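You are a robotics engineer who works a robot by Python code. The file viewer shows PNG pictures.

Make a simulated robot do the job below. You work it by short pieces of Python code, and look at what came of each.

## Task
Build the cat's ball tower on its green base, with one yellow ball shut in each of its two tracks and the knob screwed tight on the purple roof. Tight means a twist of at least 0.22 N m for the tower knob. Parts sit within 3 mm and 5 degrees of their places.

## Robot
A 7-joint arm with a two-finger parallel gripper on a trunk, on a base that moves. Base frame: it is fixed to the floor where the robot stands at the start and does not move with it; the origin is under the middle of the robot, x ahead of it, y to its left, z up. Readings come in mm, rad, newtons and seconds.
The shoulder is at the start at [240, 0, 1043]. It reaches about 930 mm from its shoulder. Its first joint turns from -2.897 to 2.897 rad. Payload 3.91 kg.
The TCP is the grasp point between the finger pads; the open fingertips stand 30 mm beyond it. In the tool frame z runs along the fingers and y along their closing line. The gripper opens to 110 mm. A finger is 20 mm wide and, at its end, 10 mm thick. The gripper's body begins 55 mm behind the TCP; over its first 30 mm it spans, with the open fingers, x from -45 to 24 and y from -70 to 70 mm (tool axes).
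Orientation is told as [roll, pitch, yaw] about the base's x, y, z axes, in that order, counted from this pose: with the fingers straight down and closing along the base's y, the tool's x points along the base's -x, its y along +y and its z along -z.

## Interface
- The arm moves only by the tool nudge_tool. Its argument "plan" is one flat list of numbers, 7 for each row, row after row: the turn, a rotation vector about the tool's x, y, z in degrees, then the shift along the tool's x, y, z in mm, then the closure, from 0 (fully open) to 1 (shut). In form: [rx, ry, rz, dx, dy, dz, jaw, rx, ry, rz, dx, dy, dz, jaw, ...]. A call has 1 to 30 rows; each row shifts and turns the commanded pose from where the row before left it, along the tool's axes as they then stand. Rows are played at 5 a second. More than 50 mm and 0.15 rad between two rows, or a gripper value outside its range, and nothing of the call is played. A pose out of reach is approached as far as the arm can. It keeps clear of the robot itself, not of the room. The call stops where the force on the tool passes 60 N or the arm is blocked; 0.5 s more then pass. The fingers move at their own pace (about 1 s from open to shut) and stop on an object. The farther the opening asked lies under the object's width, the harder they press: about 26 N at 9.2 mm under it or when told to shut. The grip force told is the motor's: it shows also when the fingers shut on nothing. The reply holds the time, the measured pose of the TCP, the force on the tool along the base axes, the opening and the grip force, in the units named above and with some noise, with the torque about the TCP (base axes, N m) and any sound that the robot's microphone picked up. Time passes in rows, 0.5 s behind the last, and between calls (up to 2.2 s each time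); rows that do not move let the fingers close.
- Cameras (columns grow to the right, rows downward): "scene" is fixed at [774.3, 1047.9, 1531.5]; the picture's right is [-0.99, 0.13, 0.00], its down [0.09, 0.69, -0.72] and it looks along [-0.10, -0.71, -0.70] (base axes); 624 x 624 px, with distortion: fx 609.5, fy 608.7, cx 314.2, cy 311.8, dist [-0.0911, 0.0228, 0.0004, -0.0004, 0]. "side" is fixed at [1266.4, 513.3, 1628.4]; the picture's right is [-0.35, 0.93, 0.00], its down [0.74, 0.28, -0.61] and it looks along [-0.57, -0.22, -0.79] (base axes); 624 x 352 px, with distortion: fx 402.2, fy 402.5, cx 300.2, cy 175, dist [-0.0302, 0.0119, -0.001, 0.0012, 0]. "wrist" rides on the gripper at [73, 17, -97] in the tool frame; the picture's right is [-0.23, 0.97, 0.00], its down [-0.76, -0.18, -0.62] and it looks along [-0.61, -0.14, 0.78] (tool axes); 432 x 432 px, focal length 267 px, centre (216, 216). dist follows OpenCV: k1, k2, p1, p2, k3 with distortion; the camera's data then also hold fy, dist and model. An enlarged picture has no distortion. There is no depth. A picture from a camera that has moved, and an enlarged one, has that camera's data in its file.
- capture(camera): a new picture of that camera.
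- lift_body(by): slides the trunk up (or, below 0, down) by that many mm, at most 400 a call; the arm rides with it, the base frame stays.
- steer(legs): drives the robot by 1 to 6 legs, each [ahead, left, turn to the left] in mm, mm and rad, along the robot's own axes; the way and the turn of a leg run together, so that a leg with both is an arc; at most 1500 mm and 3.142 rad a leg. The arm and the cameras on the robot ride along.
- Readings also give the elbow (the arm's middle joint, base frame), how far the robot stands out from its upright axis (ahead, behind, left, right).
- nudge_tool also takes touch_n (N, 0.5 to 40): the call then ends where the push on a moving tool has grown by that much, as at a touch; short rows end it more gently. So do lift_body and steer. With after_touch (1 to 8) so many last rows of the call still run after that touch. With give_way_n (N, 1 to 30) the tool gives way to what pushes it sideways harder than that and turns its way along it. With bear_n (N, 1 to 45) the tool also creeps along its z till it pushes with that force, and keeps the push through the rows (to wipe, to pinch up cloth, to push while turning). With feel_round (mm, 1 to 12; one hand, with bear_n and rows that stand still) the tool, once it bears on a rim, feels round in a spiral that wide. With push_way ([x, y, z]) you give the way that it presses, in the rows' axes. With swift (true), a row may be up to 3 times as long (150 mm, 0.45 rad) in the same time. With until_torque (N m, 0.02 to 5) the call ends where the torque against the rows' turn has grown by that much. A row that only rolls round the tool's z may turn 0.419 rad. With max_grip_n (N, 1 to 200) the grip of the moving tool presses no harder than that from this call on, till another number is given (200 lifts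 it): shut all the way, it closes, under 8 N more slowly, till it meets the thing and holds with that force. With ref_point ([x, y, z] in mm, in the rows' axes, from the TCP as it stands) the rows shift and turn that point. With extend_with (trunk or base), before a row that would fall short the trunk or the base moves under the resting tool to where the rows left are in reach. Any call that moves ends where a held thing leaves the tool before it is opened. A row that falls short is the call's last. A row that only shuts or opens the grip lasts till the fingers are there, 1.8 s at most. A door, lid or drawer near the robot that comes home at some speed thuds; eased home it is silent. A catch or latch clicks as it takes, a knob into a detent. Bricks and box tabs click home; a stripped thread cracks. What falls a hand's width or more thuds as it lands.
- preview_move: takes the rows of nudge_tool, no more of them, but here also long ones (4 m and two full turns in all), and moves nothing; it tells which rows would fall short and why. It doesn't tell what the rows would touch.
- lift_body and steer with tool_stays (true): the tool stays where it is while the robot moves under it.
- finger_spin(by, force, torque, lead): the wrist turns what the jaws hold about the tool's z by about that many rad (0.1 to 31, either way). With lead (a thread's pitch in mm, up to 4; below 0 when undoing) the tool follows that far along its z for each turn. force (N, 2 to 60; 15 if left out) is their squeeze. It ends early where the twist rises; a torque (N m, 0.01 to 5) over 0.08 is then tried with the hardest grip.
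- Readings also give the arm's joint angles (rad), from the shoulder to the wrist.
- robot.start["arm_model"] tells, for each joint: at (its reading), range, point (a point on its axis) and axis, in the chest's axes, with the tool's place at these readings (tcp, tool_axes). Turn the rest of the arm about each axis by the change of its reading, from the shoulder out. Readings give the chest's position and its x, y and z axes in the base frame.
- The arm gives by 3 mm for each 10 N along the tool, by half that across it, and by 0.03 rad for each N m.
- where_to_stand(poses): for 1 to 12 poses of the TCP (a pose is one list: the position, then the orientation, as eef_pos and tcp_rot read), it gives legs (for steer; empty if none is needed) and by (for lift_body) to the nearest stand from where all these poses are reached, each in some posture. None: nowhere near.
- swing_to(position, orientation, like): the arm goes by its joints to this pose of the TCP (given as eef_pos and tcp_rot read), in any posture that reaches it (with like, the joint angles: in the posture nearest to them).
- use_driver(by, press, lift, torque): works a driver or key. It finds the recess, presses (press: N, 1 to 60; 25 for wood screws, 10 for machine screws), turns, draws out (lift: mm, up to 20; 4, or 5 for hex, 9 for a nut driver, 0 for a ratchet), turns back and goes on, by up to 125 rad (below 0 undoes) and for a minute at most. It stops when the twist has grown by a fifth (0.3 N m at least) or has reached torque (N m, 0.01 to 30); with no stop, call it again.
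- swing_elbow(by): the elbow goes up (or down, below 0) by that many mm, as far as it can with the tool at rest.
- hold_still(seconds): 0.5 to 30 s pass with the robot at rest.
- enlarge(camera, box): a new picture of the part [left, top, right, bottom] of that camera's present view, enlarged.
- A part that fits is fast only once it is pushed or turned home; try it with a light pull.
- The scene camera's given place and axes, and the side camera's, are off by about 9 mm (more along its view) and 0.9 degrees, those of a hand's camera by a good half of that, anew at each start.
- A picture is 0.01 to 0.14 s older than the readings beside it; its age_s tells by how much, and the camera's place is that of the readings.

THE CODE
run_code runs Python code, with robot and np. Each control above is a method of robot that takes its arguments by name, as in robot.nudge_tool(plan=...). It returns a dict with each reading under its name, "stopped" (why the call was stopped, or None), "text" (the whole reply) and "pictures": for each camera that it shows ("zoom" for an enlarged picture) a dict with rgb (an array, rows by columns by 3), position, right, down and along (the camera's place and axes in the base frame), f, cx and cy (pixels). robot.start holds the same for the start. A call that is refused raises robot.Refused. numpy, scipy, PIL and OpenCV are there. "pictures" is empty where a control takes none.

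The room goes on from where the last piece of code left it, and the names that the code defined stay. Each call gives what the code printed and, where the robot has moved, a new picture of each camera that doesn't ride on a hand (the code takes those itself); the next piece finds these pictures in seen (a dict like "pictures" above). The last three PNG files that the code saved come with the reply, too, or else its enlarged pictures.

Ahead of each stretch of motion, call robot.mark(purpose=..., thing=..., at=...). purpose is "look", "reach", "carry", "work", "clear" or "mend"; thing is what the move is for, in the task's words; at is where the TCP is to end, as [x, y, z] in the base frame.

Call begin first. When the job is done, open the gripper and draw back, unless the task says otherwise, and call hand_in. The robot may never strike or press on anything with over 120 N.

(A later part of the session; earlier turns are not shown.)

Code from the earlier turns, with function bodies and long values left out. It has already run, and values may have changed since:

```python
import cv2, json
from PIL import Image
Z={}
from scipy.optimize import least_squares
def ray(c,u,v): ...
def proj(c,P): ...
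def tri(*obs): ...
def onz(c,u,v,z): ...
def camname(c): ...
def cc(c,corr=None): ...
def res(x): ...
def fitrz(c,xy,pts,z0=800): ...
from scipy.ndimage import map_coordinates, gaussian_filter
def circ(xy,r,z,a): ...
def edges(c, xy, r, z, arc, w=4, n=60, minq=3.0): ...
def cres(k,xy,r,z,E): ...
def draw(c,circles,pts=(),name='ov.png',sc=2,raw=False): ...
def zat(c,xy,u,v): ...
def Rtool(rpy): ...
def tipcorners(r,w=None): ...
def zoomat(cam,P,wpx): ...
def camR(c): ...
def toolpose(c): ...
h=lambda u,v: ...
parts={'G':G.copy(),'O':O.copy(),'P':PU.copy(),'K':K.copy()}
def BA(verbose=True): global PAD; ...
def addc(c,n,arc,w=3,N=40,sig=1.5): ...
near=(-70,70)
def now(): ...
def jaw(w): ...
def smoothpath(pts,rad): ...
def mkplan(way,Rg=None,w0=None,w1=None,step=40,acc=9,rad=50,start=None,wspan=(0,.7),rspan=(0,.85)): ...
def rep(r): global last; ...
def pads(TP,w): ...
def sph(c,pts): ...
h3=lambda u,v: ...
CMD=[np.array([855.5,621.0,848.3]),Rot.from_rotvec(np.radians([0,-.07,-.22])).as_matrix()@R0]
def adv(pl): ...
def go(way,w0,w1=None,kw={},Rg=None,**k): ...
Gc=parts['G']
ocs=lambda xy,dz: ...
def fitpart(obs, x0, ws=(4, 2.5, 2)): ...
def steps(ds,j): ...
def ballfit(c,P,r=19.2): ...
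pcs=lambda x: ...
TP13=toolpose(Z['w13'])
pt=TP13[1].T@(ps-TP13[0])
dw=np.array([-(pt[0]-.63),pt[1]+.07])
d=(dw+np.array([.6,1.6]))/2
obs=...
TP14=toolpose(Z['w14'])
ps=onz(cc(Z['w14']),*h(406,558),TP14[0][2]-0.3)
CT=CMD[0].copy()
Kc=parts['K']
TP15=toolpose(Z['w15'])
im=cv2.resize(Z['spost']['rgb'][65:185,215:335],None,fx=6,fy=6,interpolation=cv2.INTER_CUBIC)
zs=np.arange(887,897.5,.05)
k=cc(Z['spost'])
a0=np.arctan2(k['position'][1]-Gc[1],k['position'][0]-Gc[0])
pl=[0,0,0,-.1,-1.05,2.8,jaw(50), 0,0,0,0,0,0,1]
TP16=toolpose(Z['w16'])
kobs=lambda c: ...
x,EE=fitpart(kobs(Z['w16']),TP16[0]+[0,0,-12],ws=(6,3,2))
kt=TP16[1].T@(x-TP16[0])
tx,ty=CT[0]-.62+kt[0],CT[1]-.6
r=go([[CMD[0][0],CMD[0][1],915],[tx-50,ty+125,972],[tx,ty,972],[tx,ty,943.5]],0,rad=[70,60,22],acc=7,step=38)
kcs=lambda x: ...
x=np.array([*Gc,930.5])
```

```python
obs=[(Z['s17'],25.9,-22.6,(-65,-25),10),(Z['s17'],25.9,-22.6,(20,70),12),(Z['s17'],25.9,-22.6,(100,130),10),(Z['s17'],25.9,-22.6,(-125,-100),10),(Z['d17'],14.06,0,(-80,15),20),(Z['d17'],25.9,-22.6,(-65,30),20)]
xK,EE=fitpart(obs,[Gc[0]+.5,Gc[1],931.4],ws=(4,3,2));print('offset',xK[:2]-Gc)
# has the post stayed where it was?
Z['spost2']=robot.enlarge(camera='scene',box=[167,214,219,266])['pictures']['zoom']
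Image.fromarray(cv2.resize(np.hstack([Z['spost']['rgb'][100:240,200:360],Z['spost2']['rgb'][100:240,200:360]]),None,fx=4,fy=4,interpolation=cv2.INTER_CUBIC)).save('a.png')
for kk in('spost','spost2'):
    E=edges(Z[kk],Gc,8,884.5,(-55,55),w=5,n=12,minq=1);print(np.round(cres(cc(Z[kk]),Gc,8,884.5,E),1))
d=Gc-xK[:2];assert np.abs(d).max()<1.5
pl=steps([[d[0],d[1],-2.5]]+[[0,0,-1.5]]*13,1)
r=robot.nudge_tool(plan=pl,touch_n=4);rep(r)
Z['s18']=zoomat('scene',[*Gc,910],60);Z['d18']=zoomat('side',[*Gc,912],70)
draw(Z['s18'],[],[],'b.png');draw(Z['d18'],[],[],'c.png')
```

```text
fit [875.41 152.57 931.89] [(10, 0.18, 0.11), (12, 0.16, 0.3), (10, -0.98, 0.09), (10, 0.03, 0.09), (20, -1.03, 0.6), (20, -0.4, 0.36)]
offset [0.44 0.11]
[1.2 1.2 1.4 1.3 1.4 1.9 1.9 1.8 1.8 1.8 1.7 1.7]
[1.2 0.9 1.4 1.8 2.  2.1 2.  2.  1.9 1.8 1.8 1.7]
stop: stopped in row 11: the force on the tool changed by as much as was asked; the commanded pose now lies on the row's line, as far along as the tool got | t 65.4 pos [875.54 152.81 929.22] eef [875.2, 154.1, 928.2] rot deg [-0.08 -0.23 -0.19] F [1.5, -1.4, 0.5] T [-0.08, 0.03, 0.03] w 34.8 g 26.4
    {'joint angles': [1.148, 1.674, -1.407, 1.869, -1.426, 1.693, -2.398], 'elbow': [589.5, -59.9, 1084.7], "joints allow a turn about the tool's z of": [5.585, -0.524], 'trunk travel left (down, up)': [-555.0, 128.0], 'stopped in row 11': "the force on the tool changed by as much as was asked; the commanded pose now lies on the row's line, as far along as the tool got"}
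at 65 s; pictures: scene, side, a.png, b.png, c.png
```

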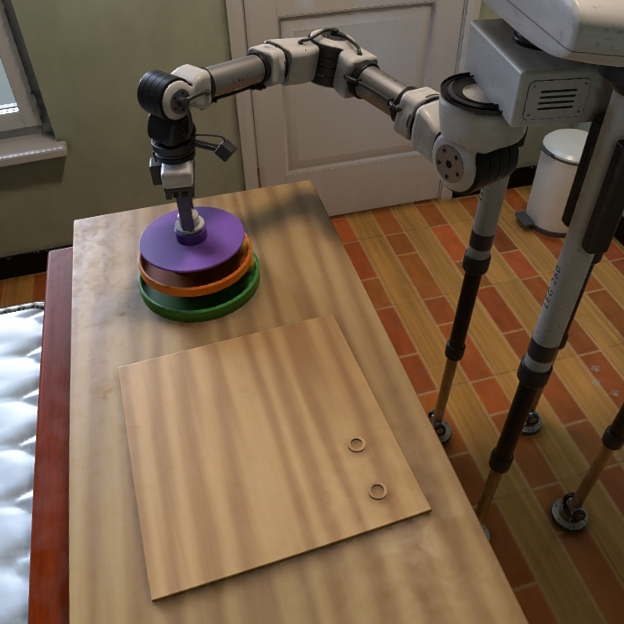

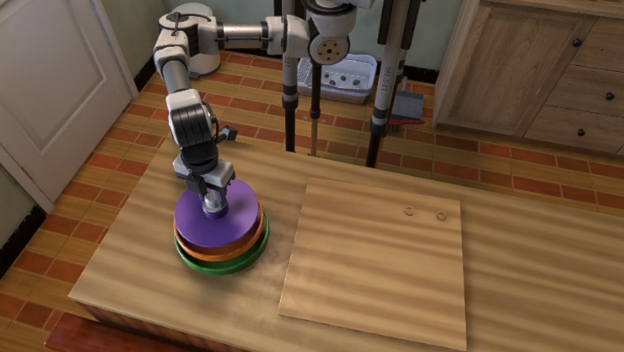

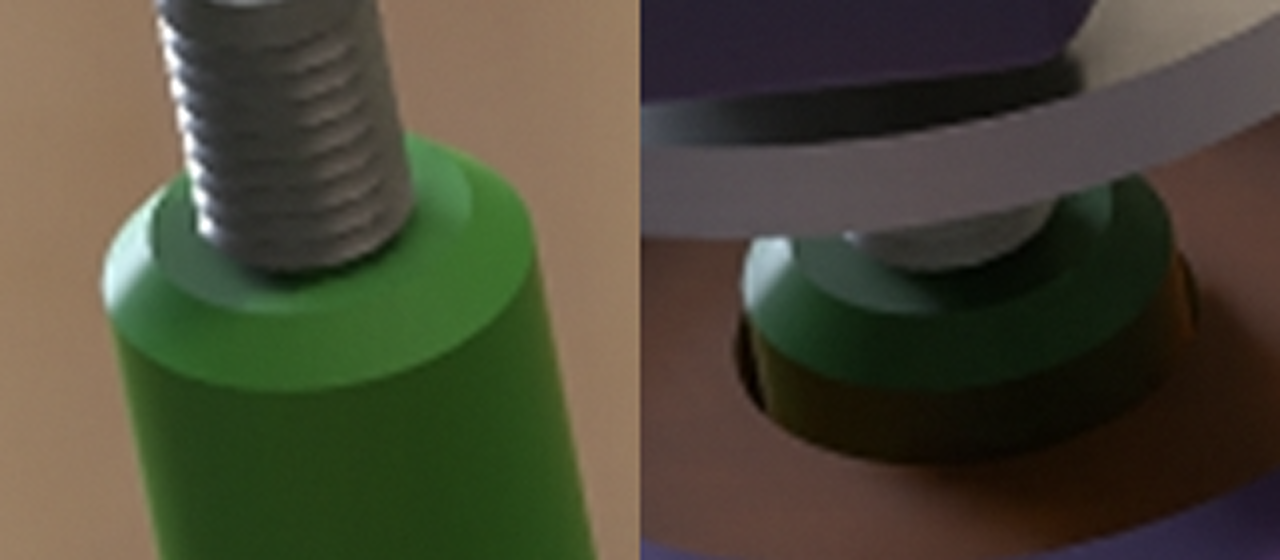

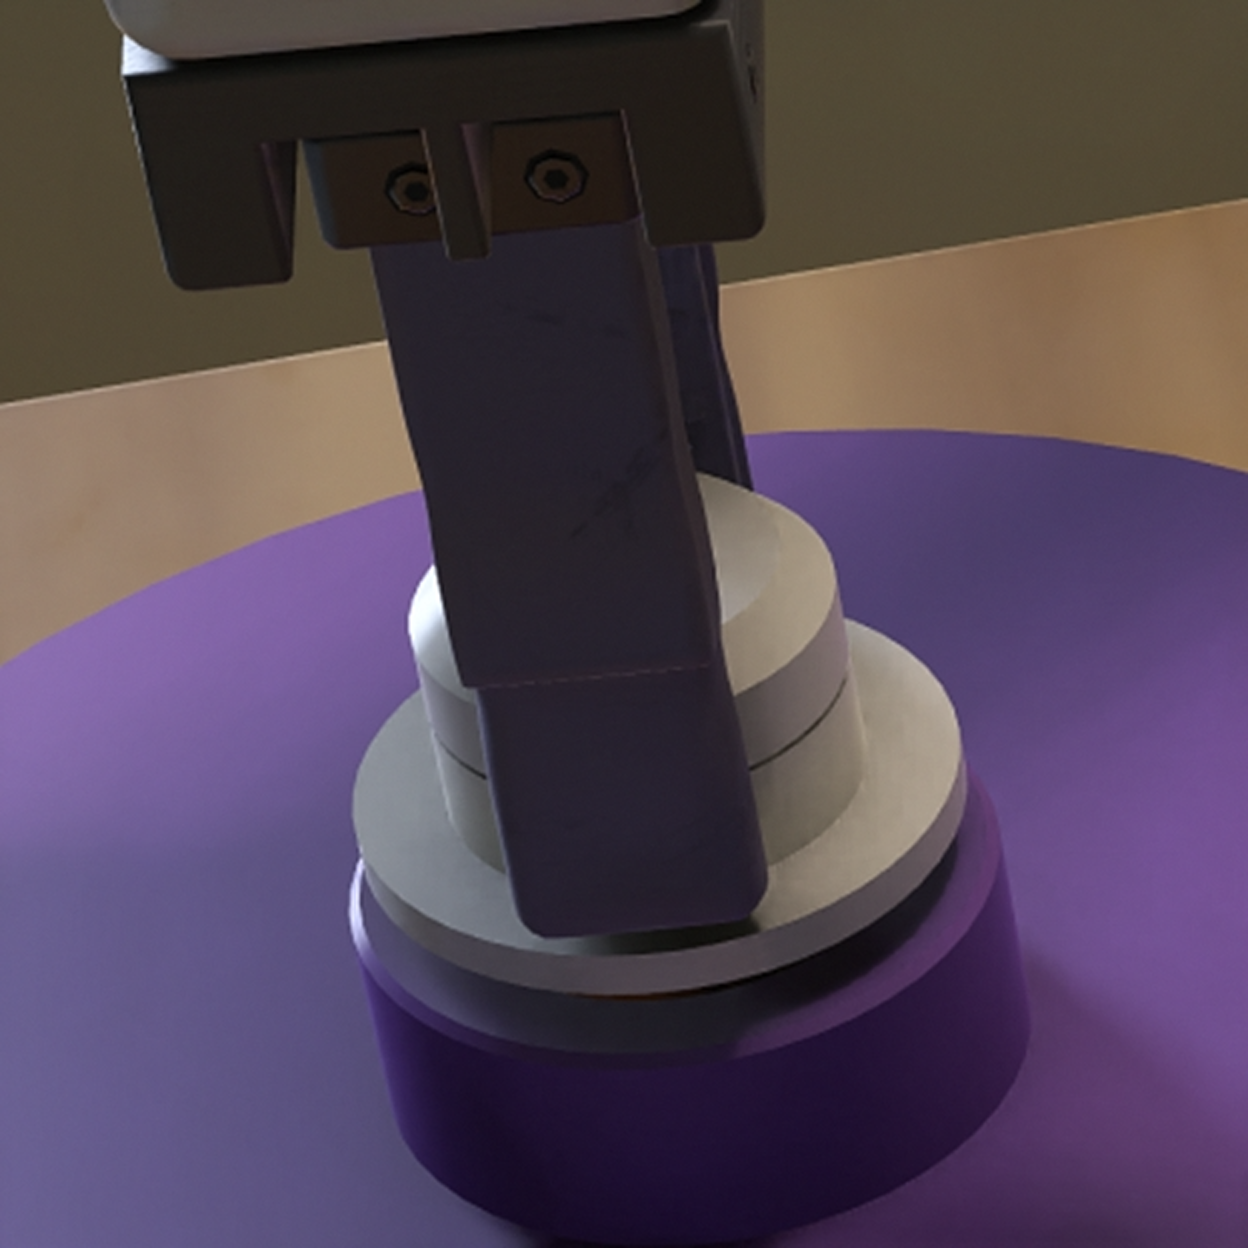

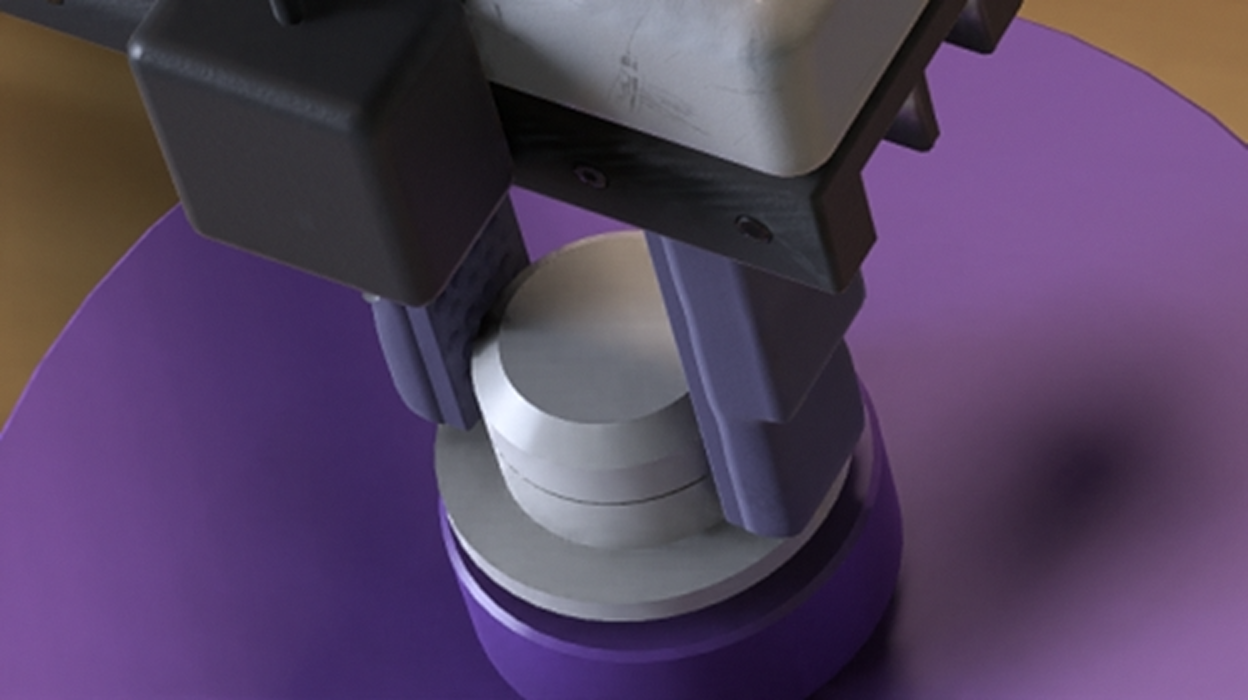

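```python
def kz(cs,cd,z0):
    obs=[(cs,25.9,-22.6,(-65,-25),10),(cs,25.9,-22.6,(20,70),12),(cs,25.9,-22.6,(100,130),10),(cs,25.9,-22.6,(-125,-100),10),(cd,14.06,0,(-80,15),20),(cd,25.9,-22.6,(-65,30),20)]
    return fitpart(obs,[Gc[0],Gc[1],z0],ws=(4,3,2))[0]
x18=kz(Z['s18'],Z['d18'],917.5)
robot.mark(purpose='work',thing='knob',at=[float(Gc[0]),float(Gc[1]),924.])
r=robot.finger_spin(by=9.4,force=15,torque=0.3,lead=1.25);print(r['text']);rep(r)
Z['s19']=zoomat('scene',[*Gc,910],60);Z['d19']=zoomat('side',[*Gc,912],70)
draw(Z['s19'],kcs(x18),[],'b.png');draw(Z['d19'],kcs(x18),[],'c.png')
```

```text
fit [875.15 152.02 917.01] [(10, 0.21, 0.1), (12, -0.14, 0.25), (10, -1.09, 0.07), (10, -0.13, 0.09), (20, -0.91, 0.59), (20, -0.35, 0.31)]
time: 87.4
eef_pos: [876.3, 154.1, 925.2]
tcp_rot: [0.0, 0.008, -3.102]
force: [0.5, -0.7, -0.7]
mean force: [-0.12, -0.09, -0.29]
torque: [-0.04, -0.03, 0.02]
gripper_width: 54.3
grip_force: 0.0
joint angles: [1.143, 1.625, -1.381, 1.874, -1.466, 1.73, 0.707]
elbow: [591.5, -61.0, 1068.6]
trunk travel left (down, up): [-556.0, 126.0]
robot x, y, heading: [167.3, 249.9, -0.003]
stands out: [806.0, 340.0, 340.0, 380.0]
chest position: [309.2, 250.7, 1042.4]
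chest axes: [[1.0, 0.0016, 0.0], [-0.0016, 1.0, 0.0], [0.0, 0.0, 1.0]]
fingers rolled: 9.407
strokes: 4
stop: None | t 87.4 pos [874.32 153.04 925.85] eef [876.3, 154.1, 925.2] rot deg [   0.69    0.11 -177.65] F [0.5, -0.7, -0.7] T [-0.04, -0.03, 0.02] w 54.3 g 0.0
    {'mean force': [-0.12, -0.09, -0.29], 'joint angles': [1.143, 1.625, -1.381, 1.874, -1.466, 1.73, 0.707], 'elbow': [591.5, -61.0, 1068.6], 'trunk travel left (down, up)': [-556.0, 126.0], 'fingers rolled': 9.407, 'strokes': 4}
at 87 s; pictures: scene, side, b.png, c.png
```

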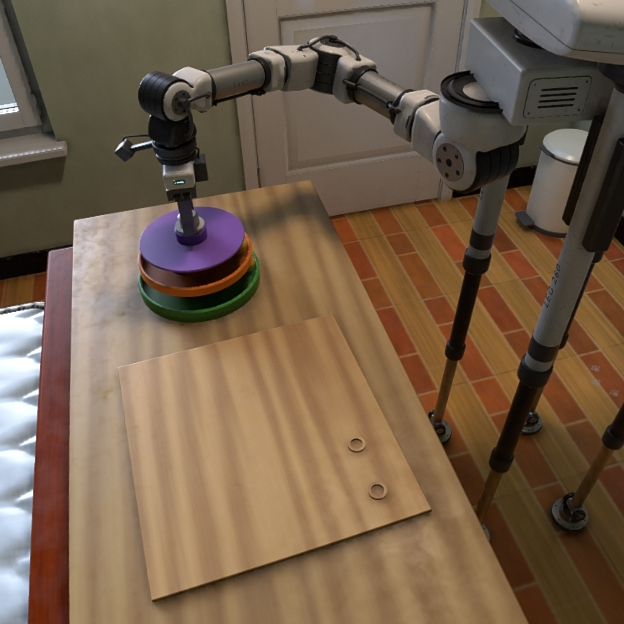

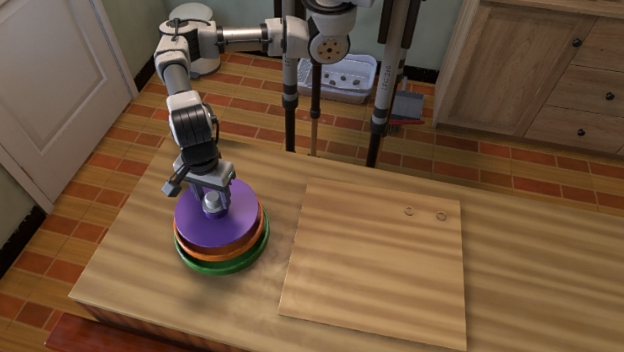

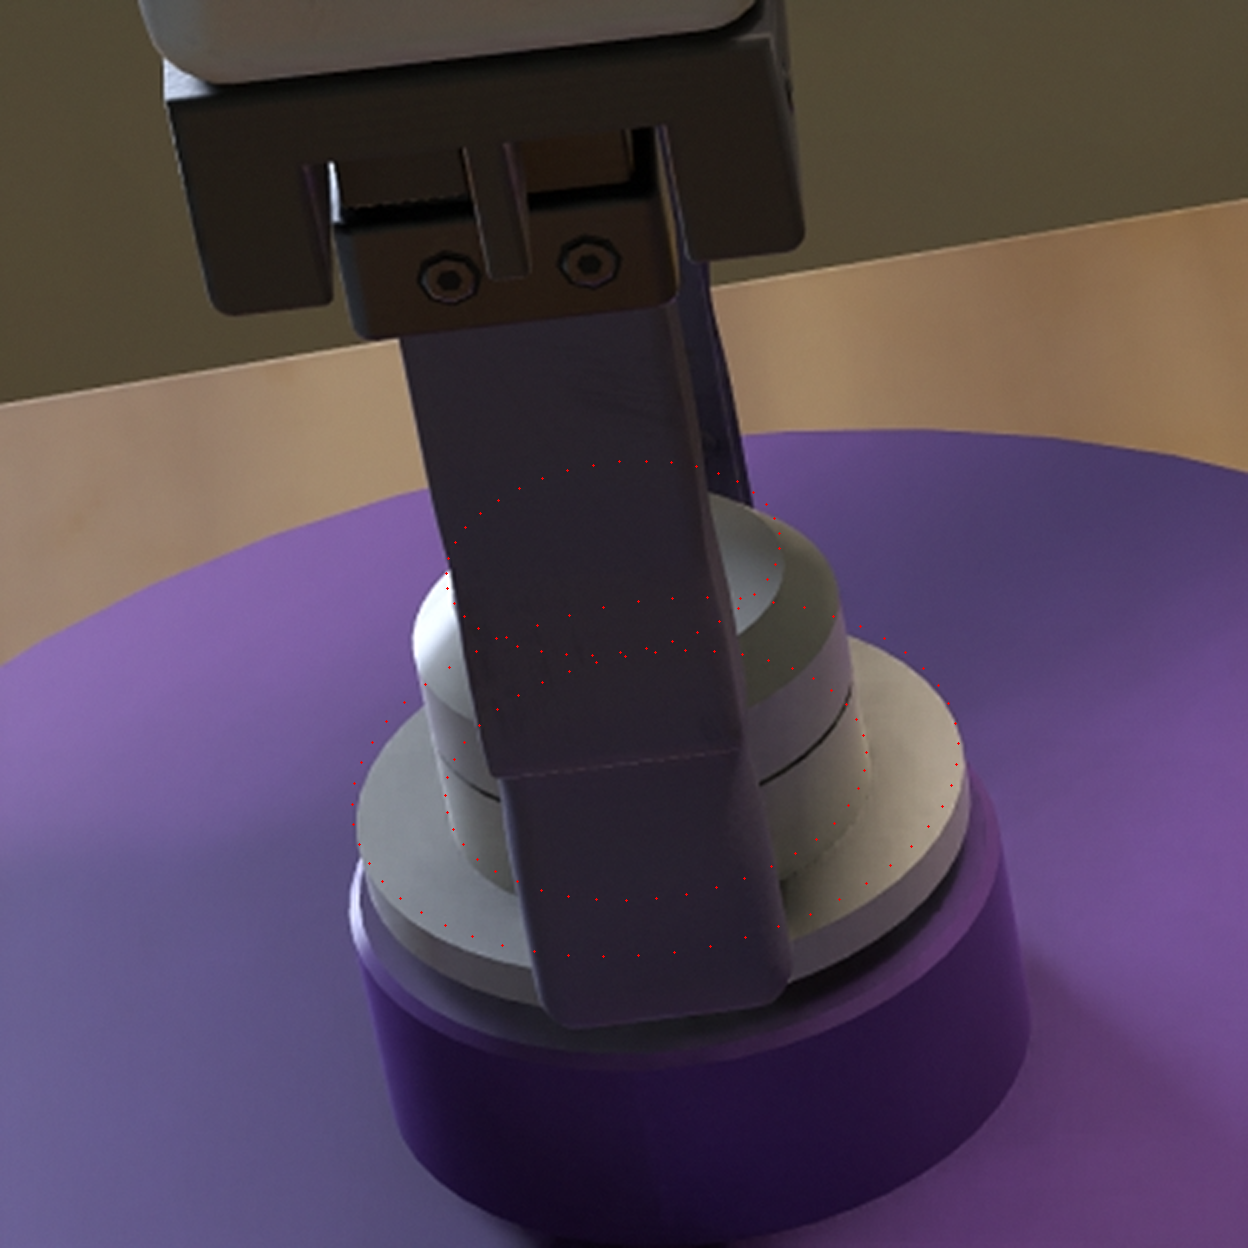

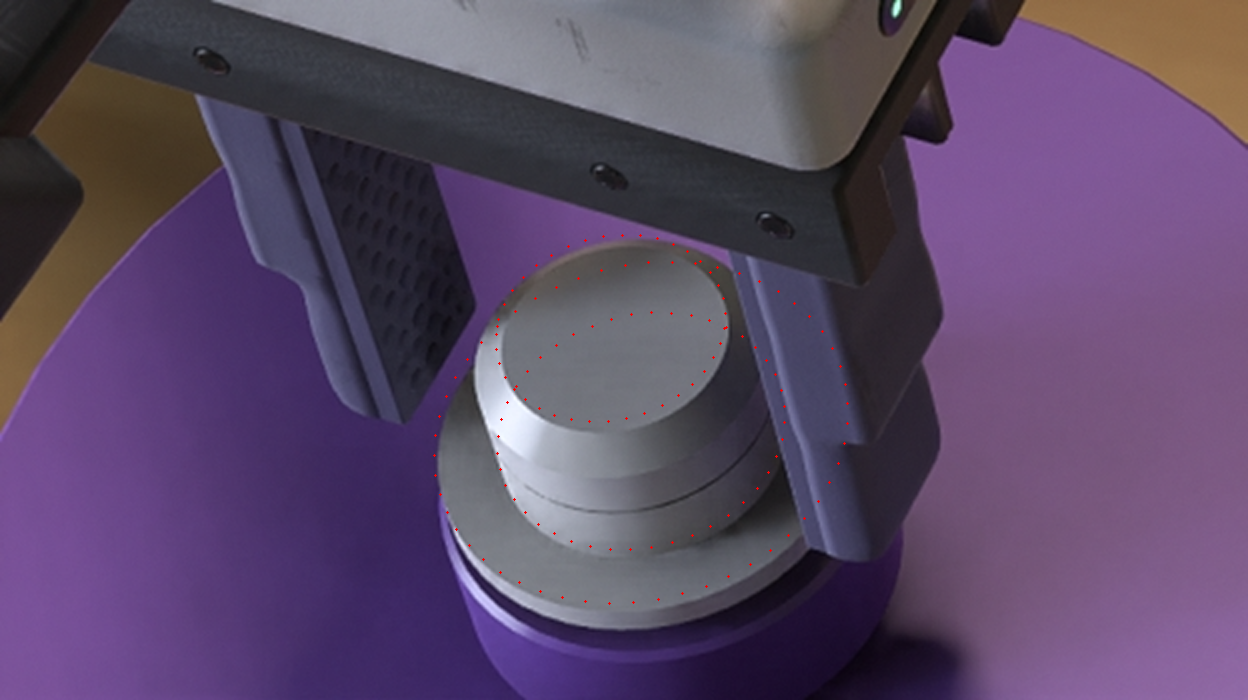

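```python
x19=kz(Z['s19'],Z['d19'],915.2)
Z['sT0']=robot.enlarge(camera='scene',box=[130,195,270,335])['pictures']['zoom']
r=robot.finger_spin(by=21,force=15,torque=0.3,lead=1.25);print(r['text']);rep(r)
Z['s20']=zoomat('scene',[*Gc,910],60);Z['d20']=zoomat('side',[*Gc,912],70)
Z['sT1']=robot.enlarge(camera='scene',box=[130,195,270,335])['pictures']['zoom']
Image.fromarray(np.hstack([Z['sT0']['rgb'],Z['sT1']['rgb']])).save('a.png')
draw(Z['s20'],[],[],'b.png');draw(Z['d20'],[],[],'c.png')
```

```text
fit [875.15 152.06 915.16] [(9, 0.28, 0.46), (12, -0.01, 0.27), (10, -1.15, 0.08), (10, -0.11, 0.14), (18, -0.85, 0.57), (20, -0.35, 0.26)]
time: 134.8
eef_pos: [874.0, 154.2, 922.9]
tcp_rot: [0.008, 0.013, -2.437]
force: [-0.3, -0.1, 0.0]
mean force: [0.01, 0.33, 0.07]
torque: [0.02, 0.0, -0.01]
gripper_width: 54.3
grip_force: 0.0
joint angles: [1.169, 1.789, -1.508, 1.883, -1.351, 1.55, 0.017]
elbow: [579.6, -56.3, 1121.4]
trunk travel left (down, up): [-558.0, 125.0]
robot x, y, heading: [167.3, 249.9, -0.003]
stands out: [797.0, 340.0, 340.0, 383.0]
chest position: [309.2, 250.7, 1042.4]
chest axes: [[1.0, 0.0015, 0.0], [-0.0015, 1.0, 0.0], [0.0, 0.0, 1.0]]
fingers rolled: 16.074
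strokes: 8
stopped: the twist at the wrist rose to the torque asked for
stop: the twist at the wrist rose to the torque asked for | t 134.8 pos [875.8  152.71 922.55] eef [874.0, 154.2, 922.9] rot deg [   1.07   -0.11 -139.7 ] F [-0.3, -0.1, 0.0] T [0.02, 0.0, -0.01] w 54.3 g 0.0
    {'mean force': [0.01, 0.33, 0.07], 'joint angles': [1.169, 1.789, -1.508, 1.883, -1.351, 1.55, 0.017], 'elbow': [579.6, -56.3, 1121.4], 'trunk travel left (down, up)': [-558.0, 125.0], 'fingers rolled': 16.074, 'strokes': 8}
at 135 s; pictures: scene, side, a.png, b.png, c.png
```

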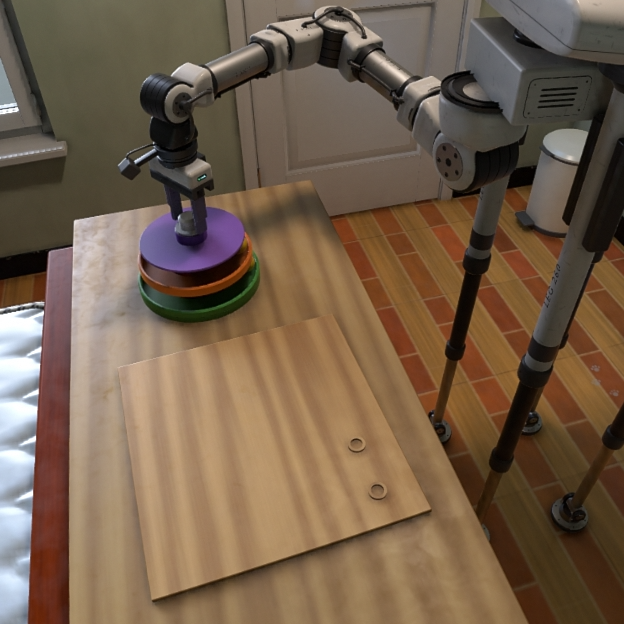

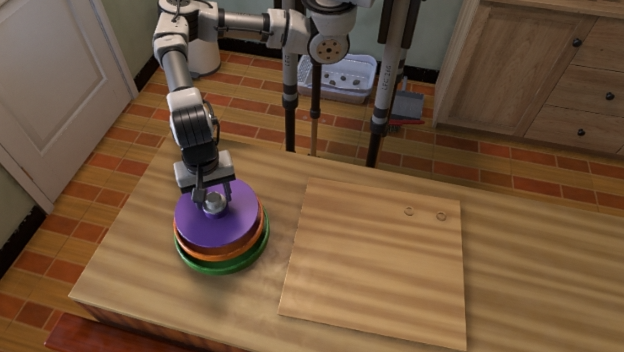

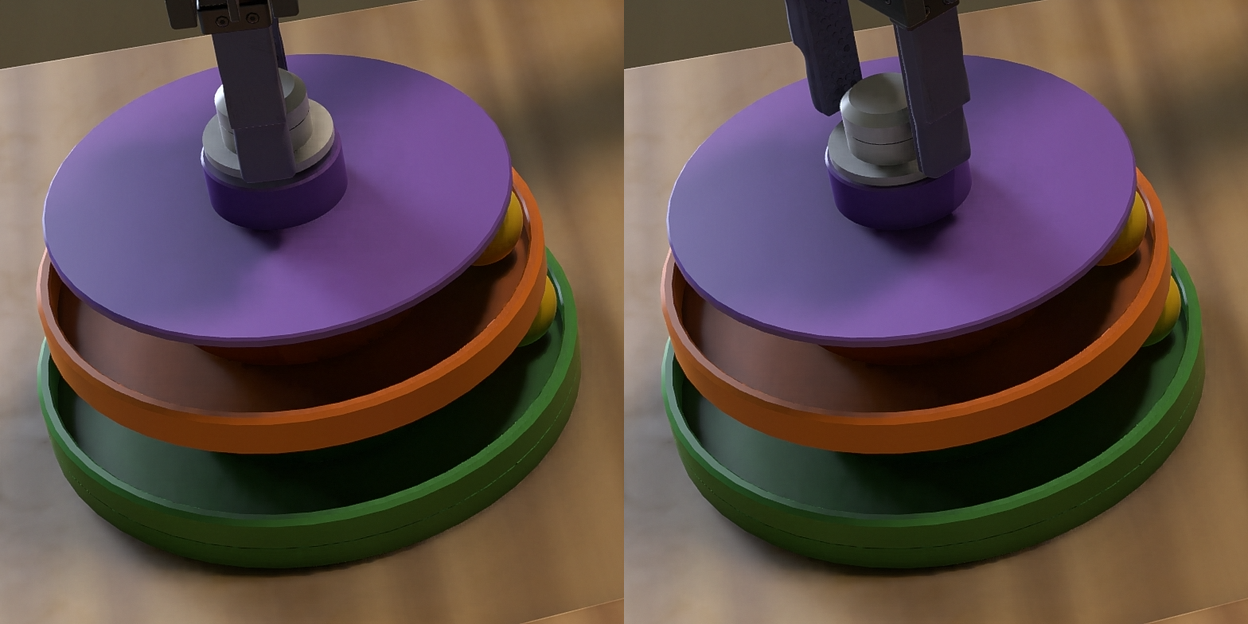

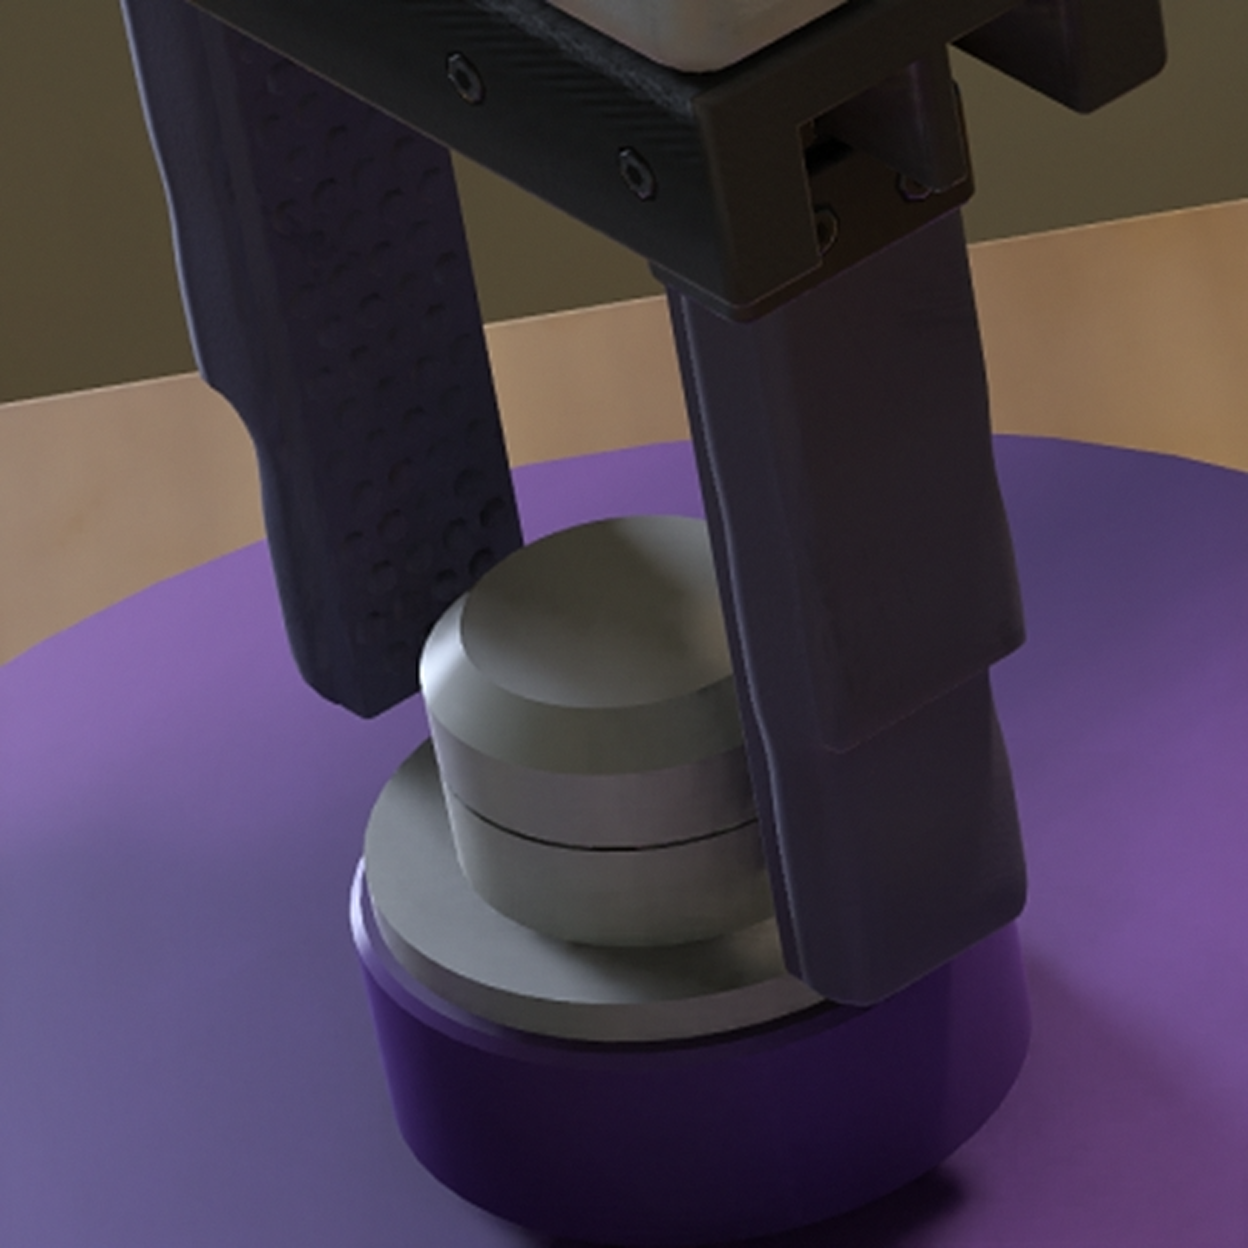

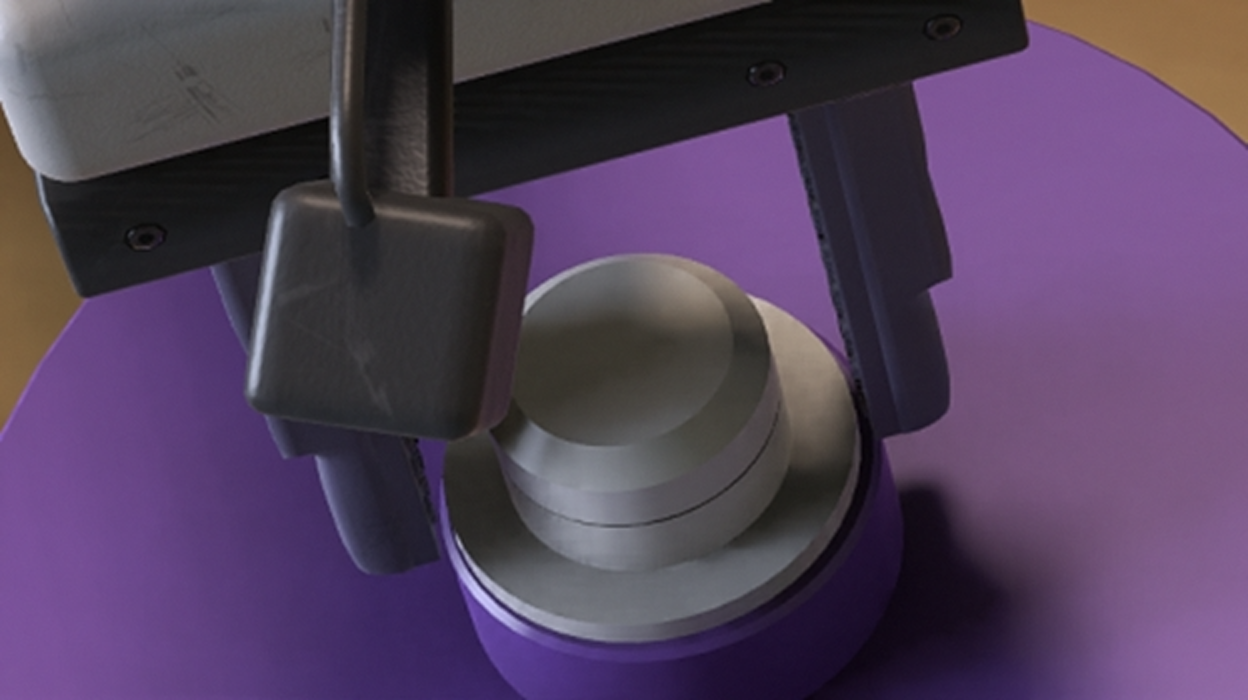

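```python
cs,cd=Z['s20'],Z['d20']
obs=[(cs,25.9,-22.6,(-80,20),30),(cs,14.06,0,(-80,20),20),(cs,25.9,-22.6,(-125,-100),10),(cd,14.06,0,(-45,60),20),(cd,25.9,-22.6,(-65,60),20)]
x20,EE=fitpart(obs,[Gc[0],Gc[1]-.3,912.2],ws=(4,3,2))
xy=x20[:2]
def zfit(c,r_,z0,arc,w=4):
    E=edges(c,xy,r_,z0,arc,w=w,n=20,minq=1);k=cc(c)
    return least_squares(lambda z:cres(k,xy,r_,z[0],E),[z0],loss='soft_l1').x[0]
print('flange top',zfit(cs,25.9,x20[2]-22.6,(-30,20)),'flange bottom',zfit(cs,25.9,x20[2]-26.6,(-30,20)))
xp,_=fitpart([(Z['s17'],19.51,0,(-100,100),40),(Z['d17'],19.51,0,(-30,60),20)],[*Gc,885.4],ws=(5,3,2))
Z['w20']=robot.enlarge(camera='wrist',box=[150,105,270,225])['pictures']['zoom']
draw(Z['w20'],[],[],'a.png')
draw(cs,[(xy,25.9,x20[2]-26.6),(xp[:2],26.9,xp[2])],[],'b.png')
```

```text
fit [875.13 152.29 912.07] [(29, 0.76, 0.47), (18, -1.25, 0.63), (10, 0.16, 0.21), (19, -0.74, 0.2), (20, 0.04, 0.22)]
flange top 889.6248856849129 flange bottom 885.6411097512173
fit [875.19 152.98 885.63] [(40, -0.01, 0.33), (20, -0.35, 0.38)]
at 135 s; pictures: a.png, b.png
```

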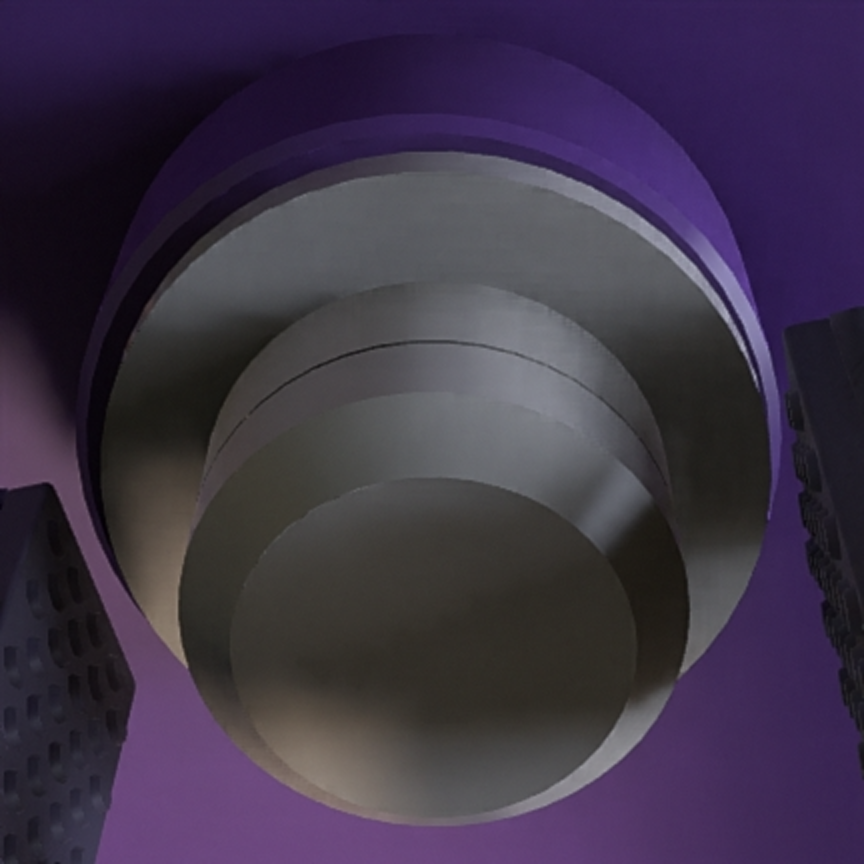

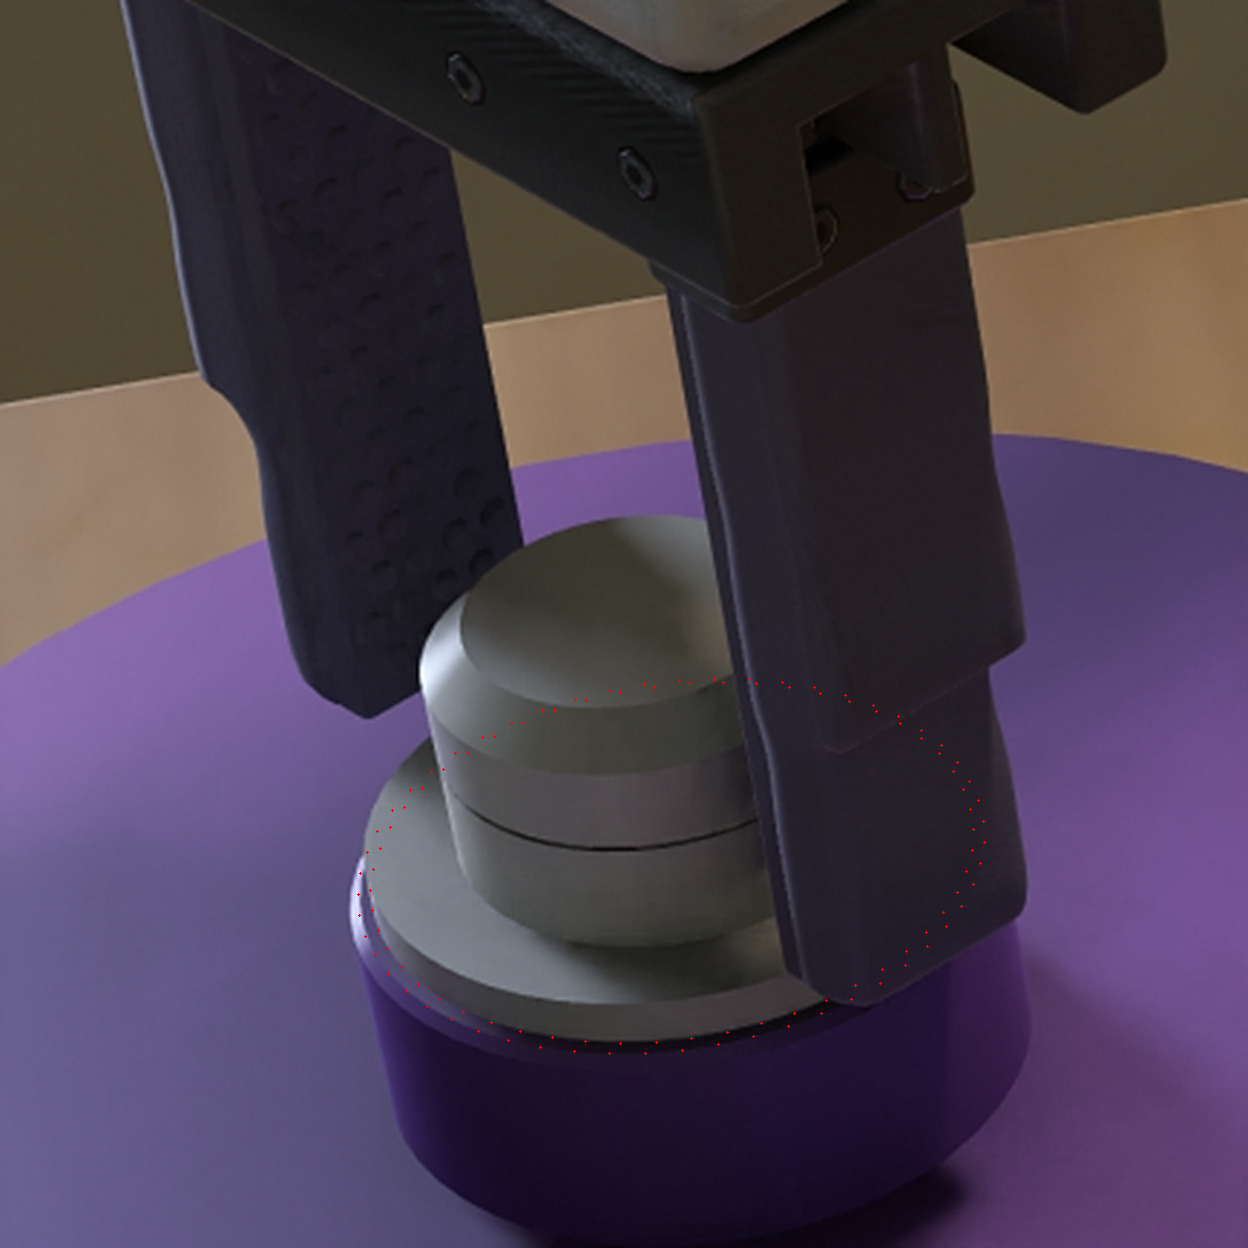

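```python
CMD=list(now())
robot.mark(purpose='clear',thing='knob',at=[800,152,1060])
r=go([[CMD[0][0],CMD[0][1],1020],[800,152,1060]],54.3,110,rad=45,acc=9)
Z['sF']=robot.enlarge(camera='scene',box=[130,195,270,335])['pictures']['zoom'];Z['dF']=zoomat('side',[*Gc,825],200)
xg,_=fitpart([(Z['sF'],114.43,0,(-60,60),40),(Z['dF'],114.43,0,(-60,60),40)],[*Gc,783.5],ws=(2,2));print('base shift',xg[:2]-Gc)
draw(Z['sF'],[],[],'a.png',sc=1);draw(Z['dF'],[],[],'b.png',sc=2)
```

```text
8 every row is in reach
stop: None | t 136.8 pos [ 798.9   153.17 1061.36] eef [799.7, 153.1, 1061.2] rot deg [   1.17   -0.16 -139.6 ] F [-1.2, -0.2, -1.3] T [0.01, -0.02, 0.02] w 109.8 g 0.1
    {'joint angles': [1.339, 1.946, -1.197, 1.969, -1.082, 1.73, 0.042], 'elbow': [518.3, -63.1, 1187.7], "joints allow a turn about the tool's z of": [0.349, -3.142], 'trunk travel left (down, up)': [-558.0, 125.0]}
    cmd [ 800.  152. 1060.]
fit [874.86 152.28 783.31] [(35, -0.03, 0.29), (40, 0.09, 0.16)]
base shift [-0.11 -0.18]
at 137 s; pictures: scene, side, a.png, b.png
```

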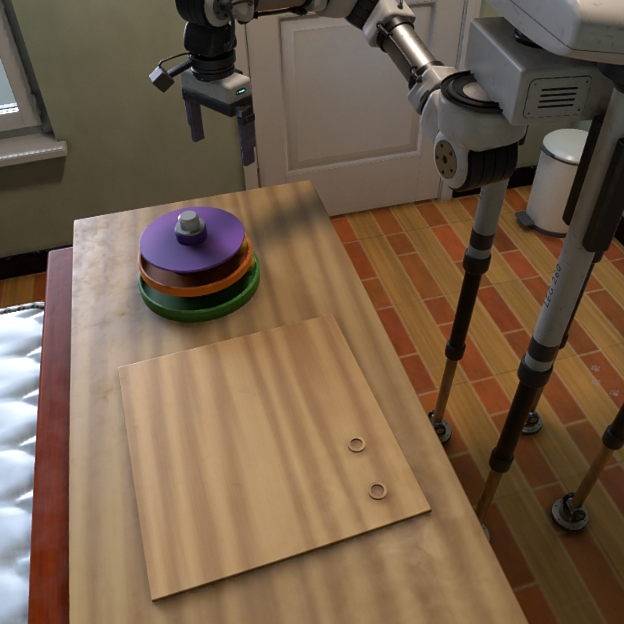

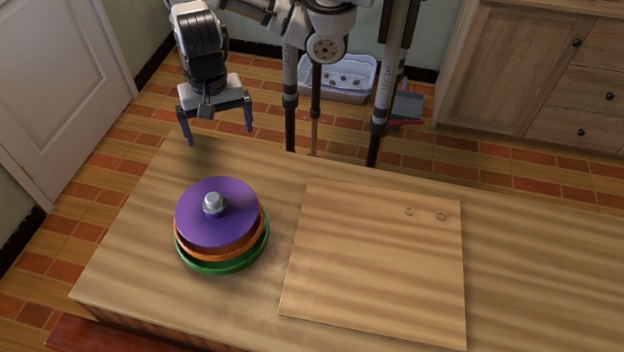

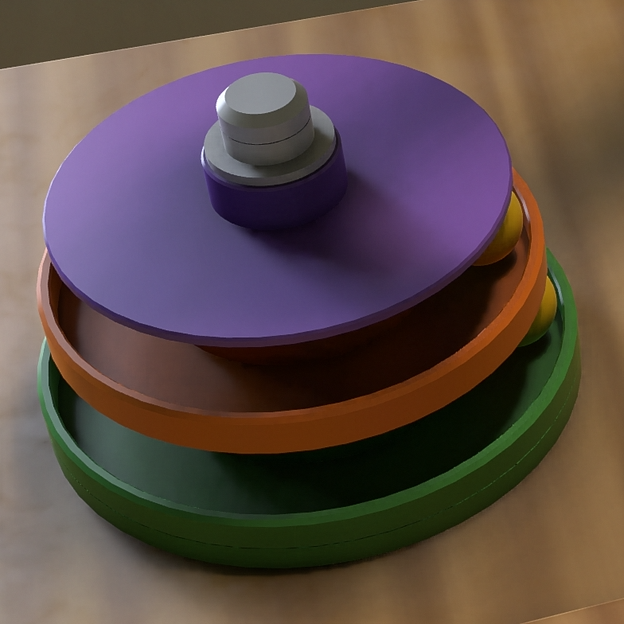

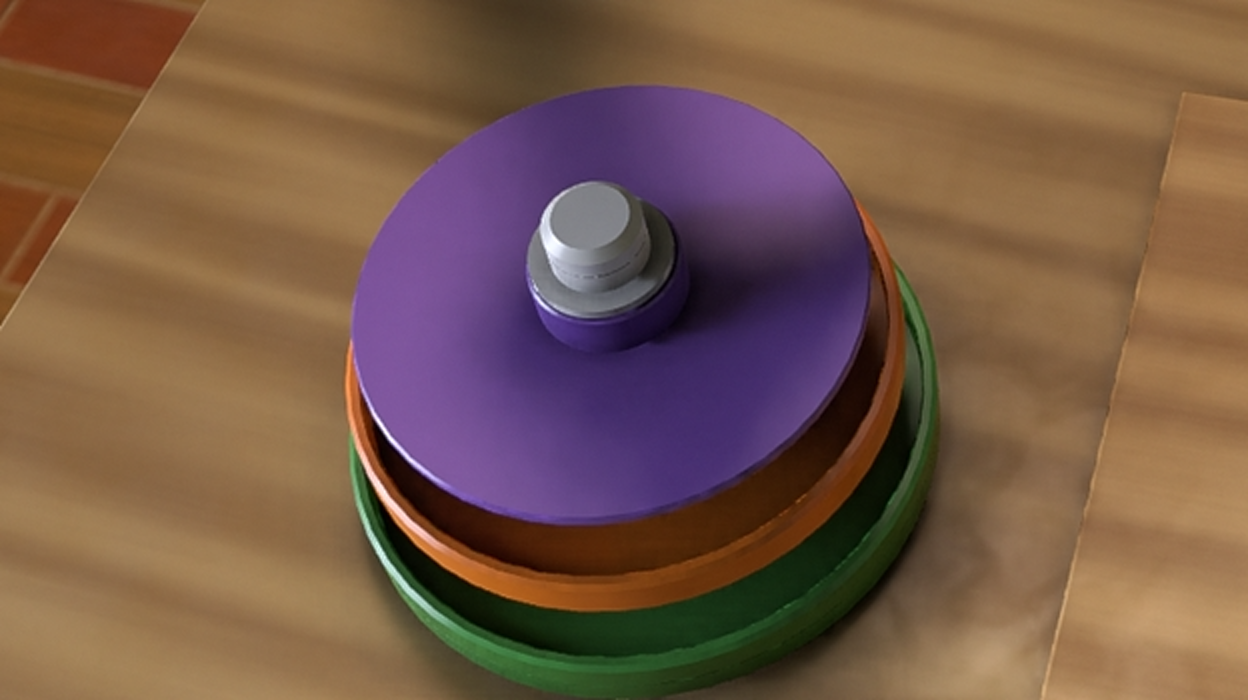

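Request:
hand_in()

```text
Handed in.
```

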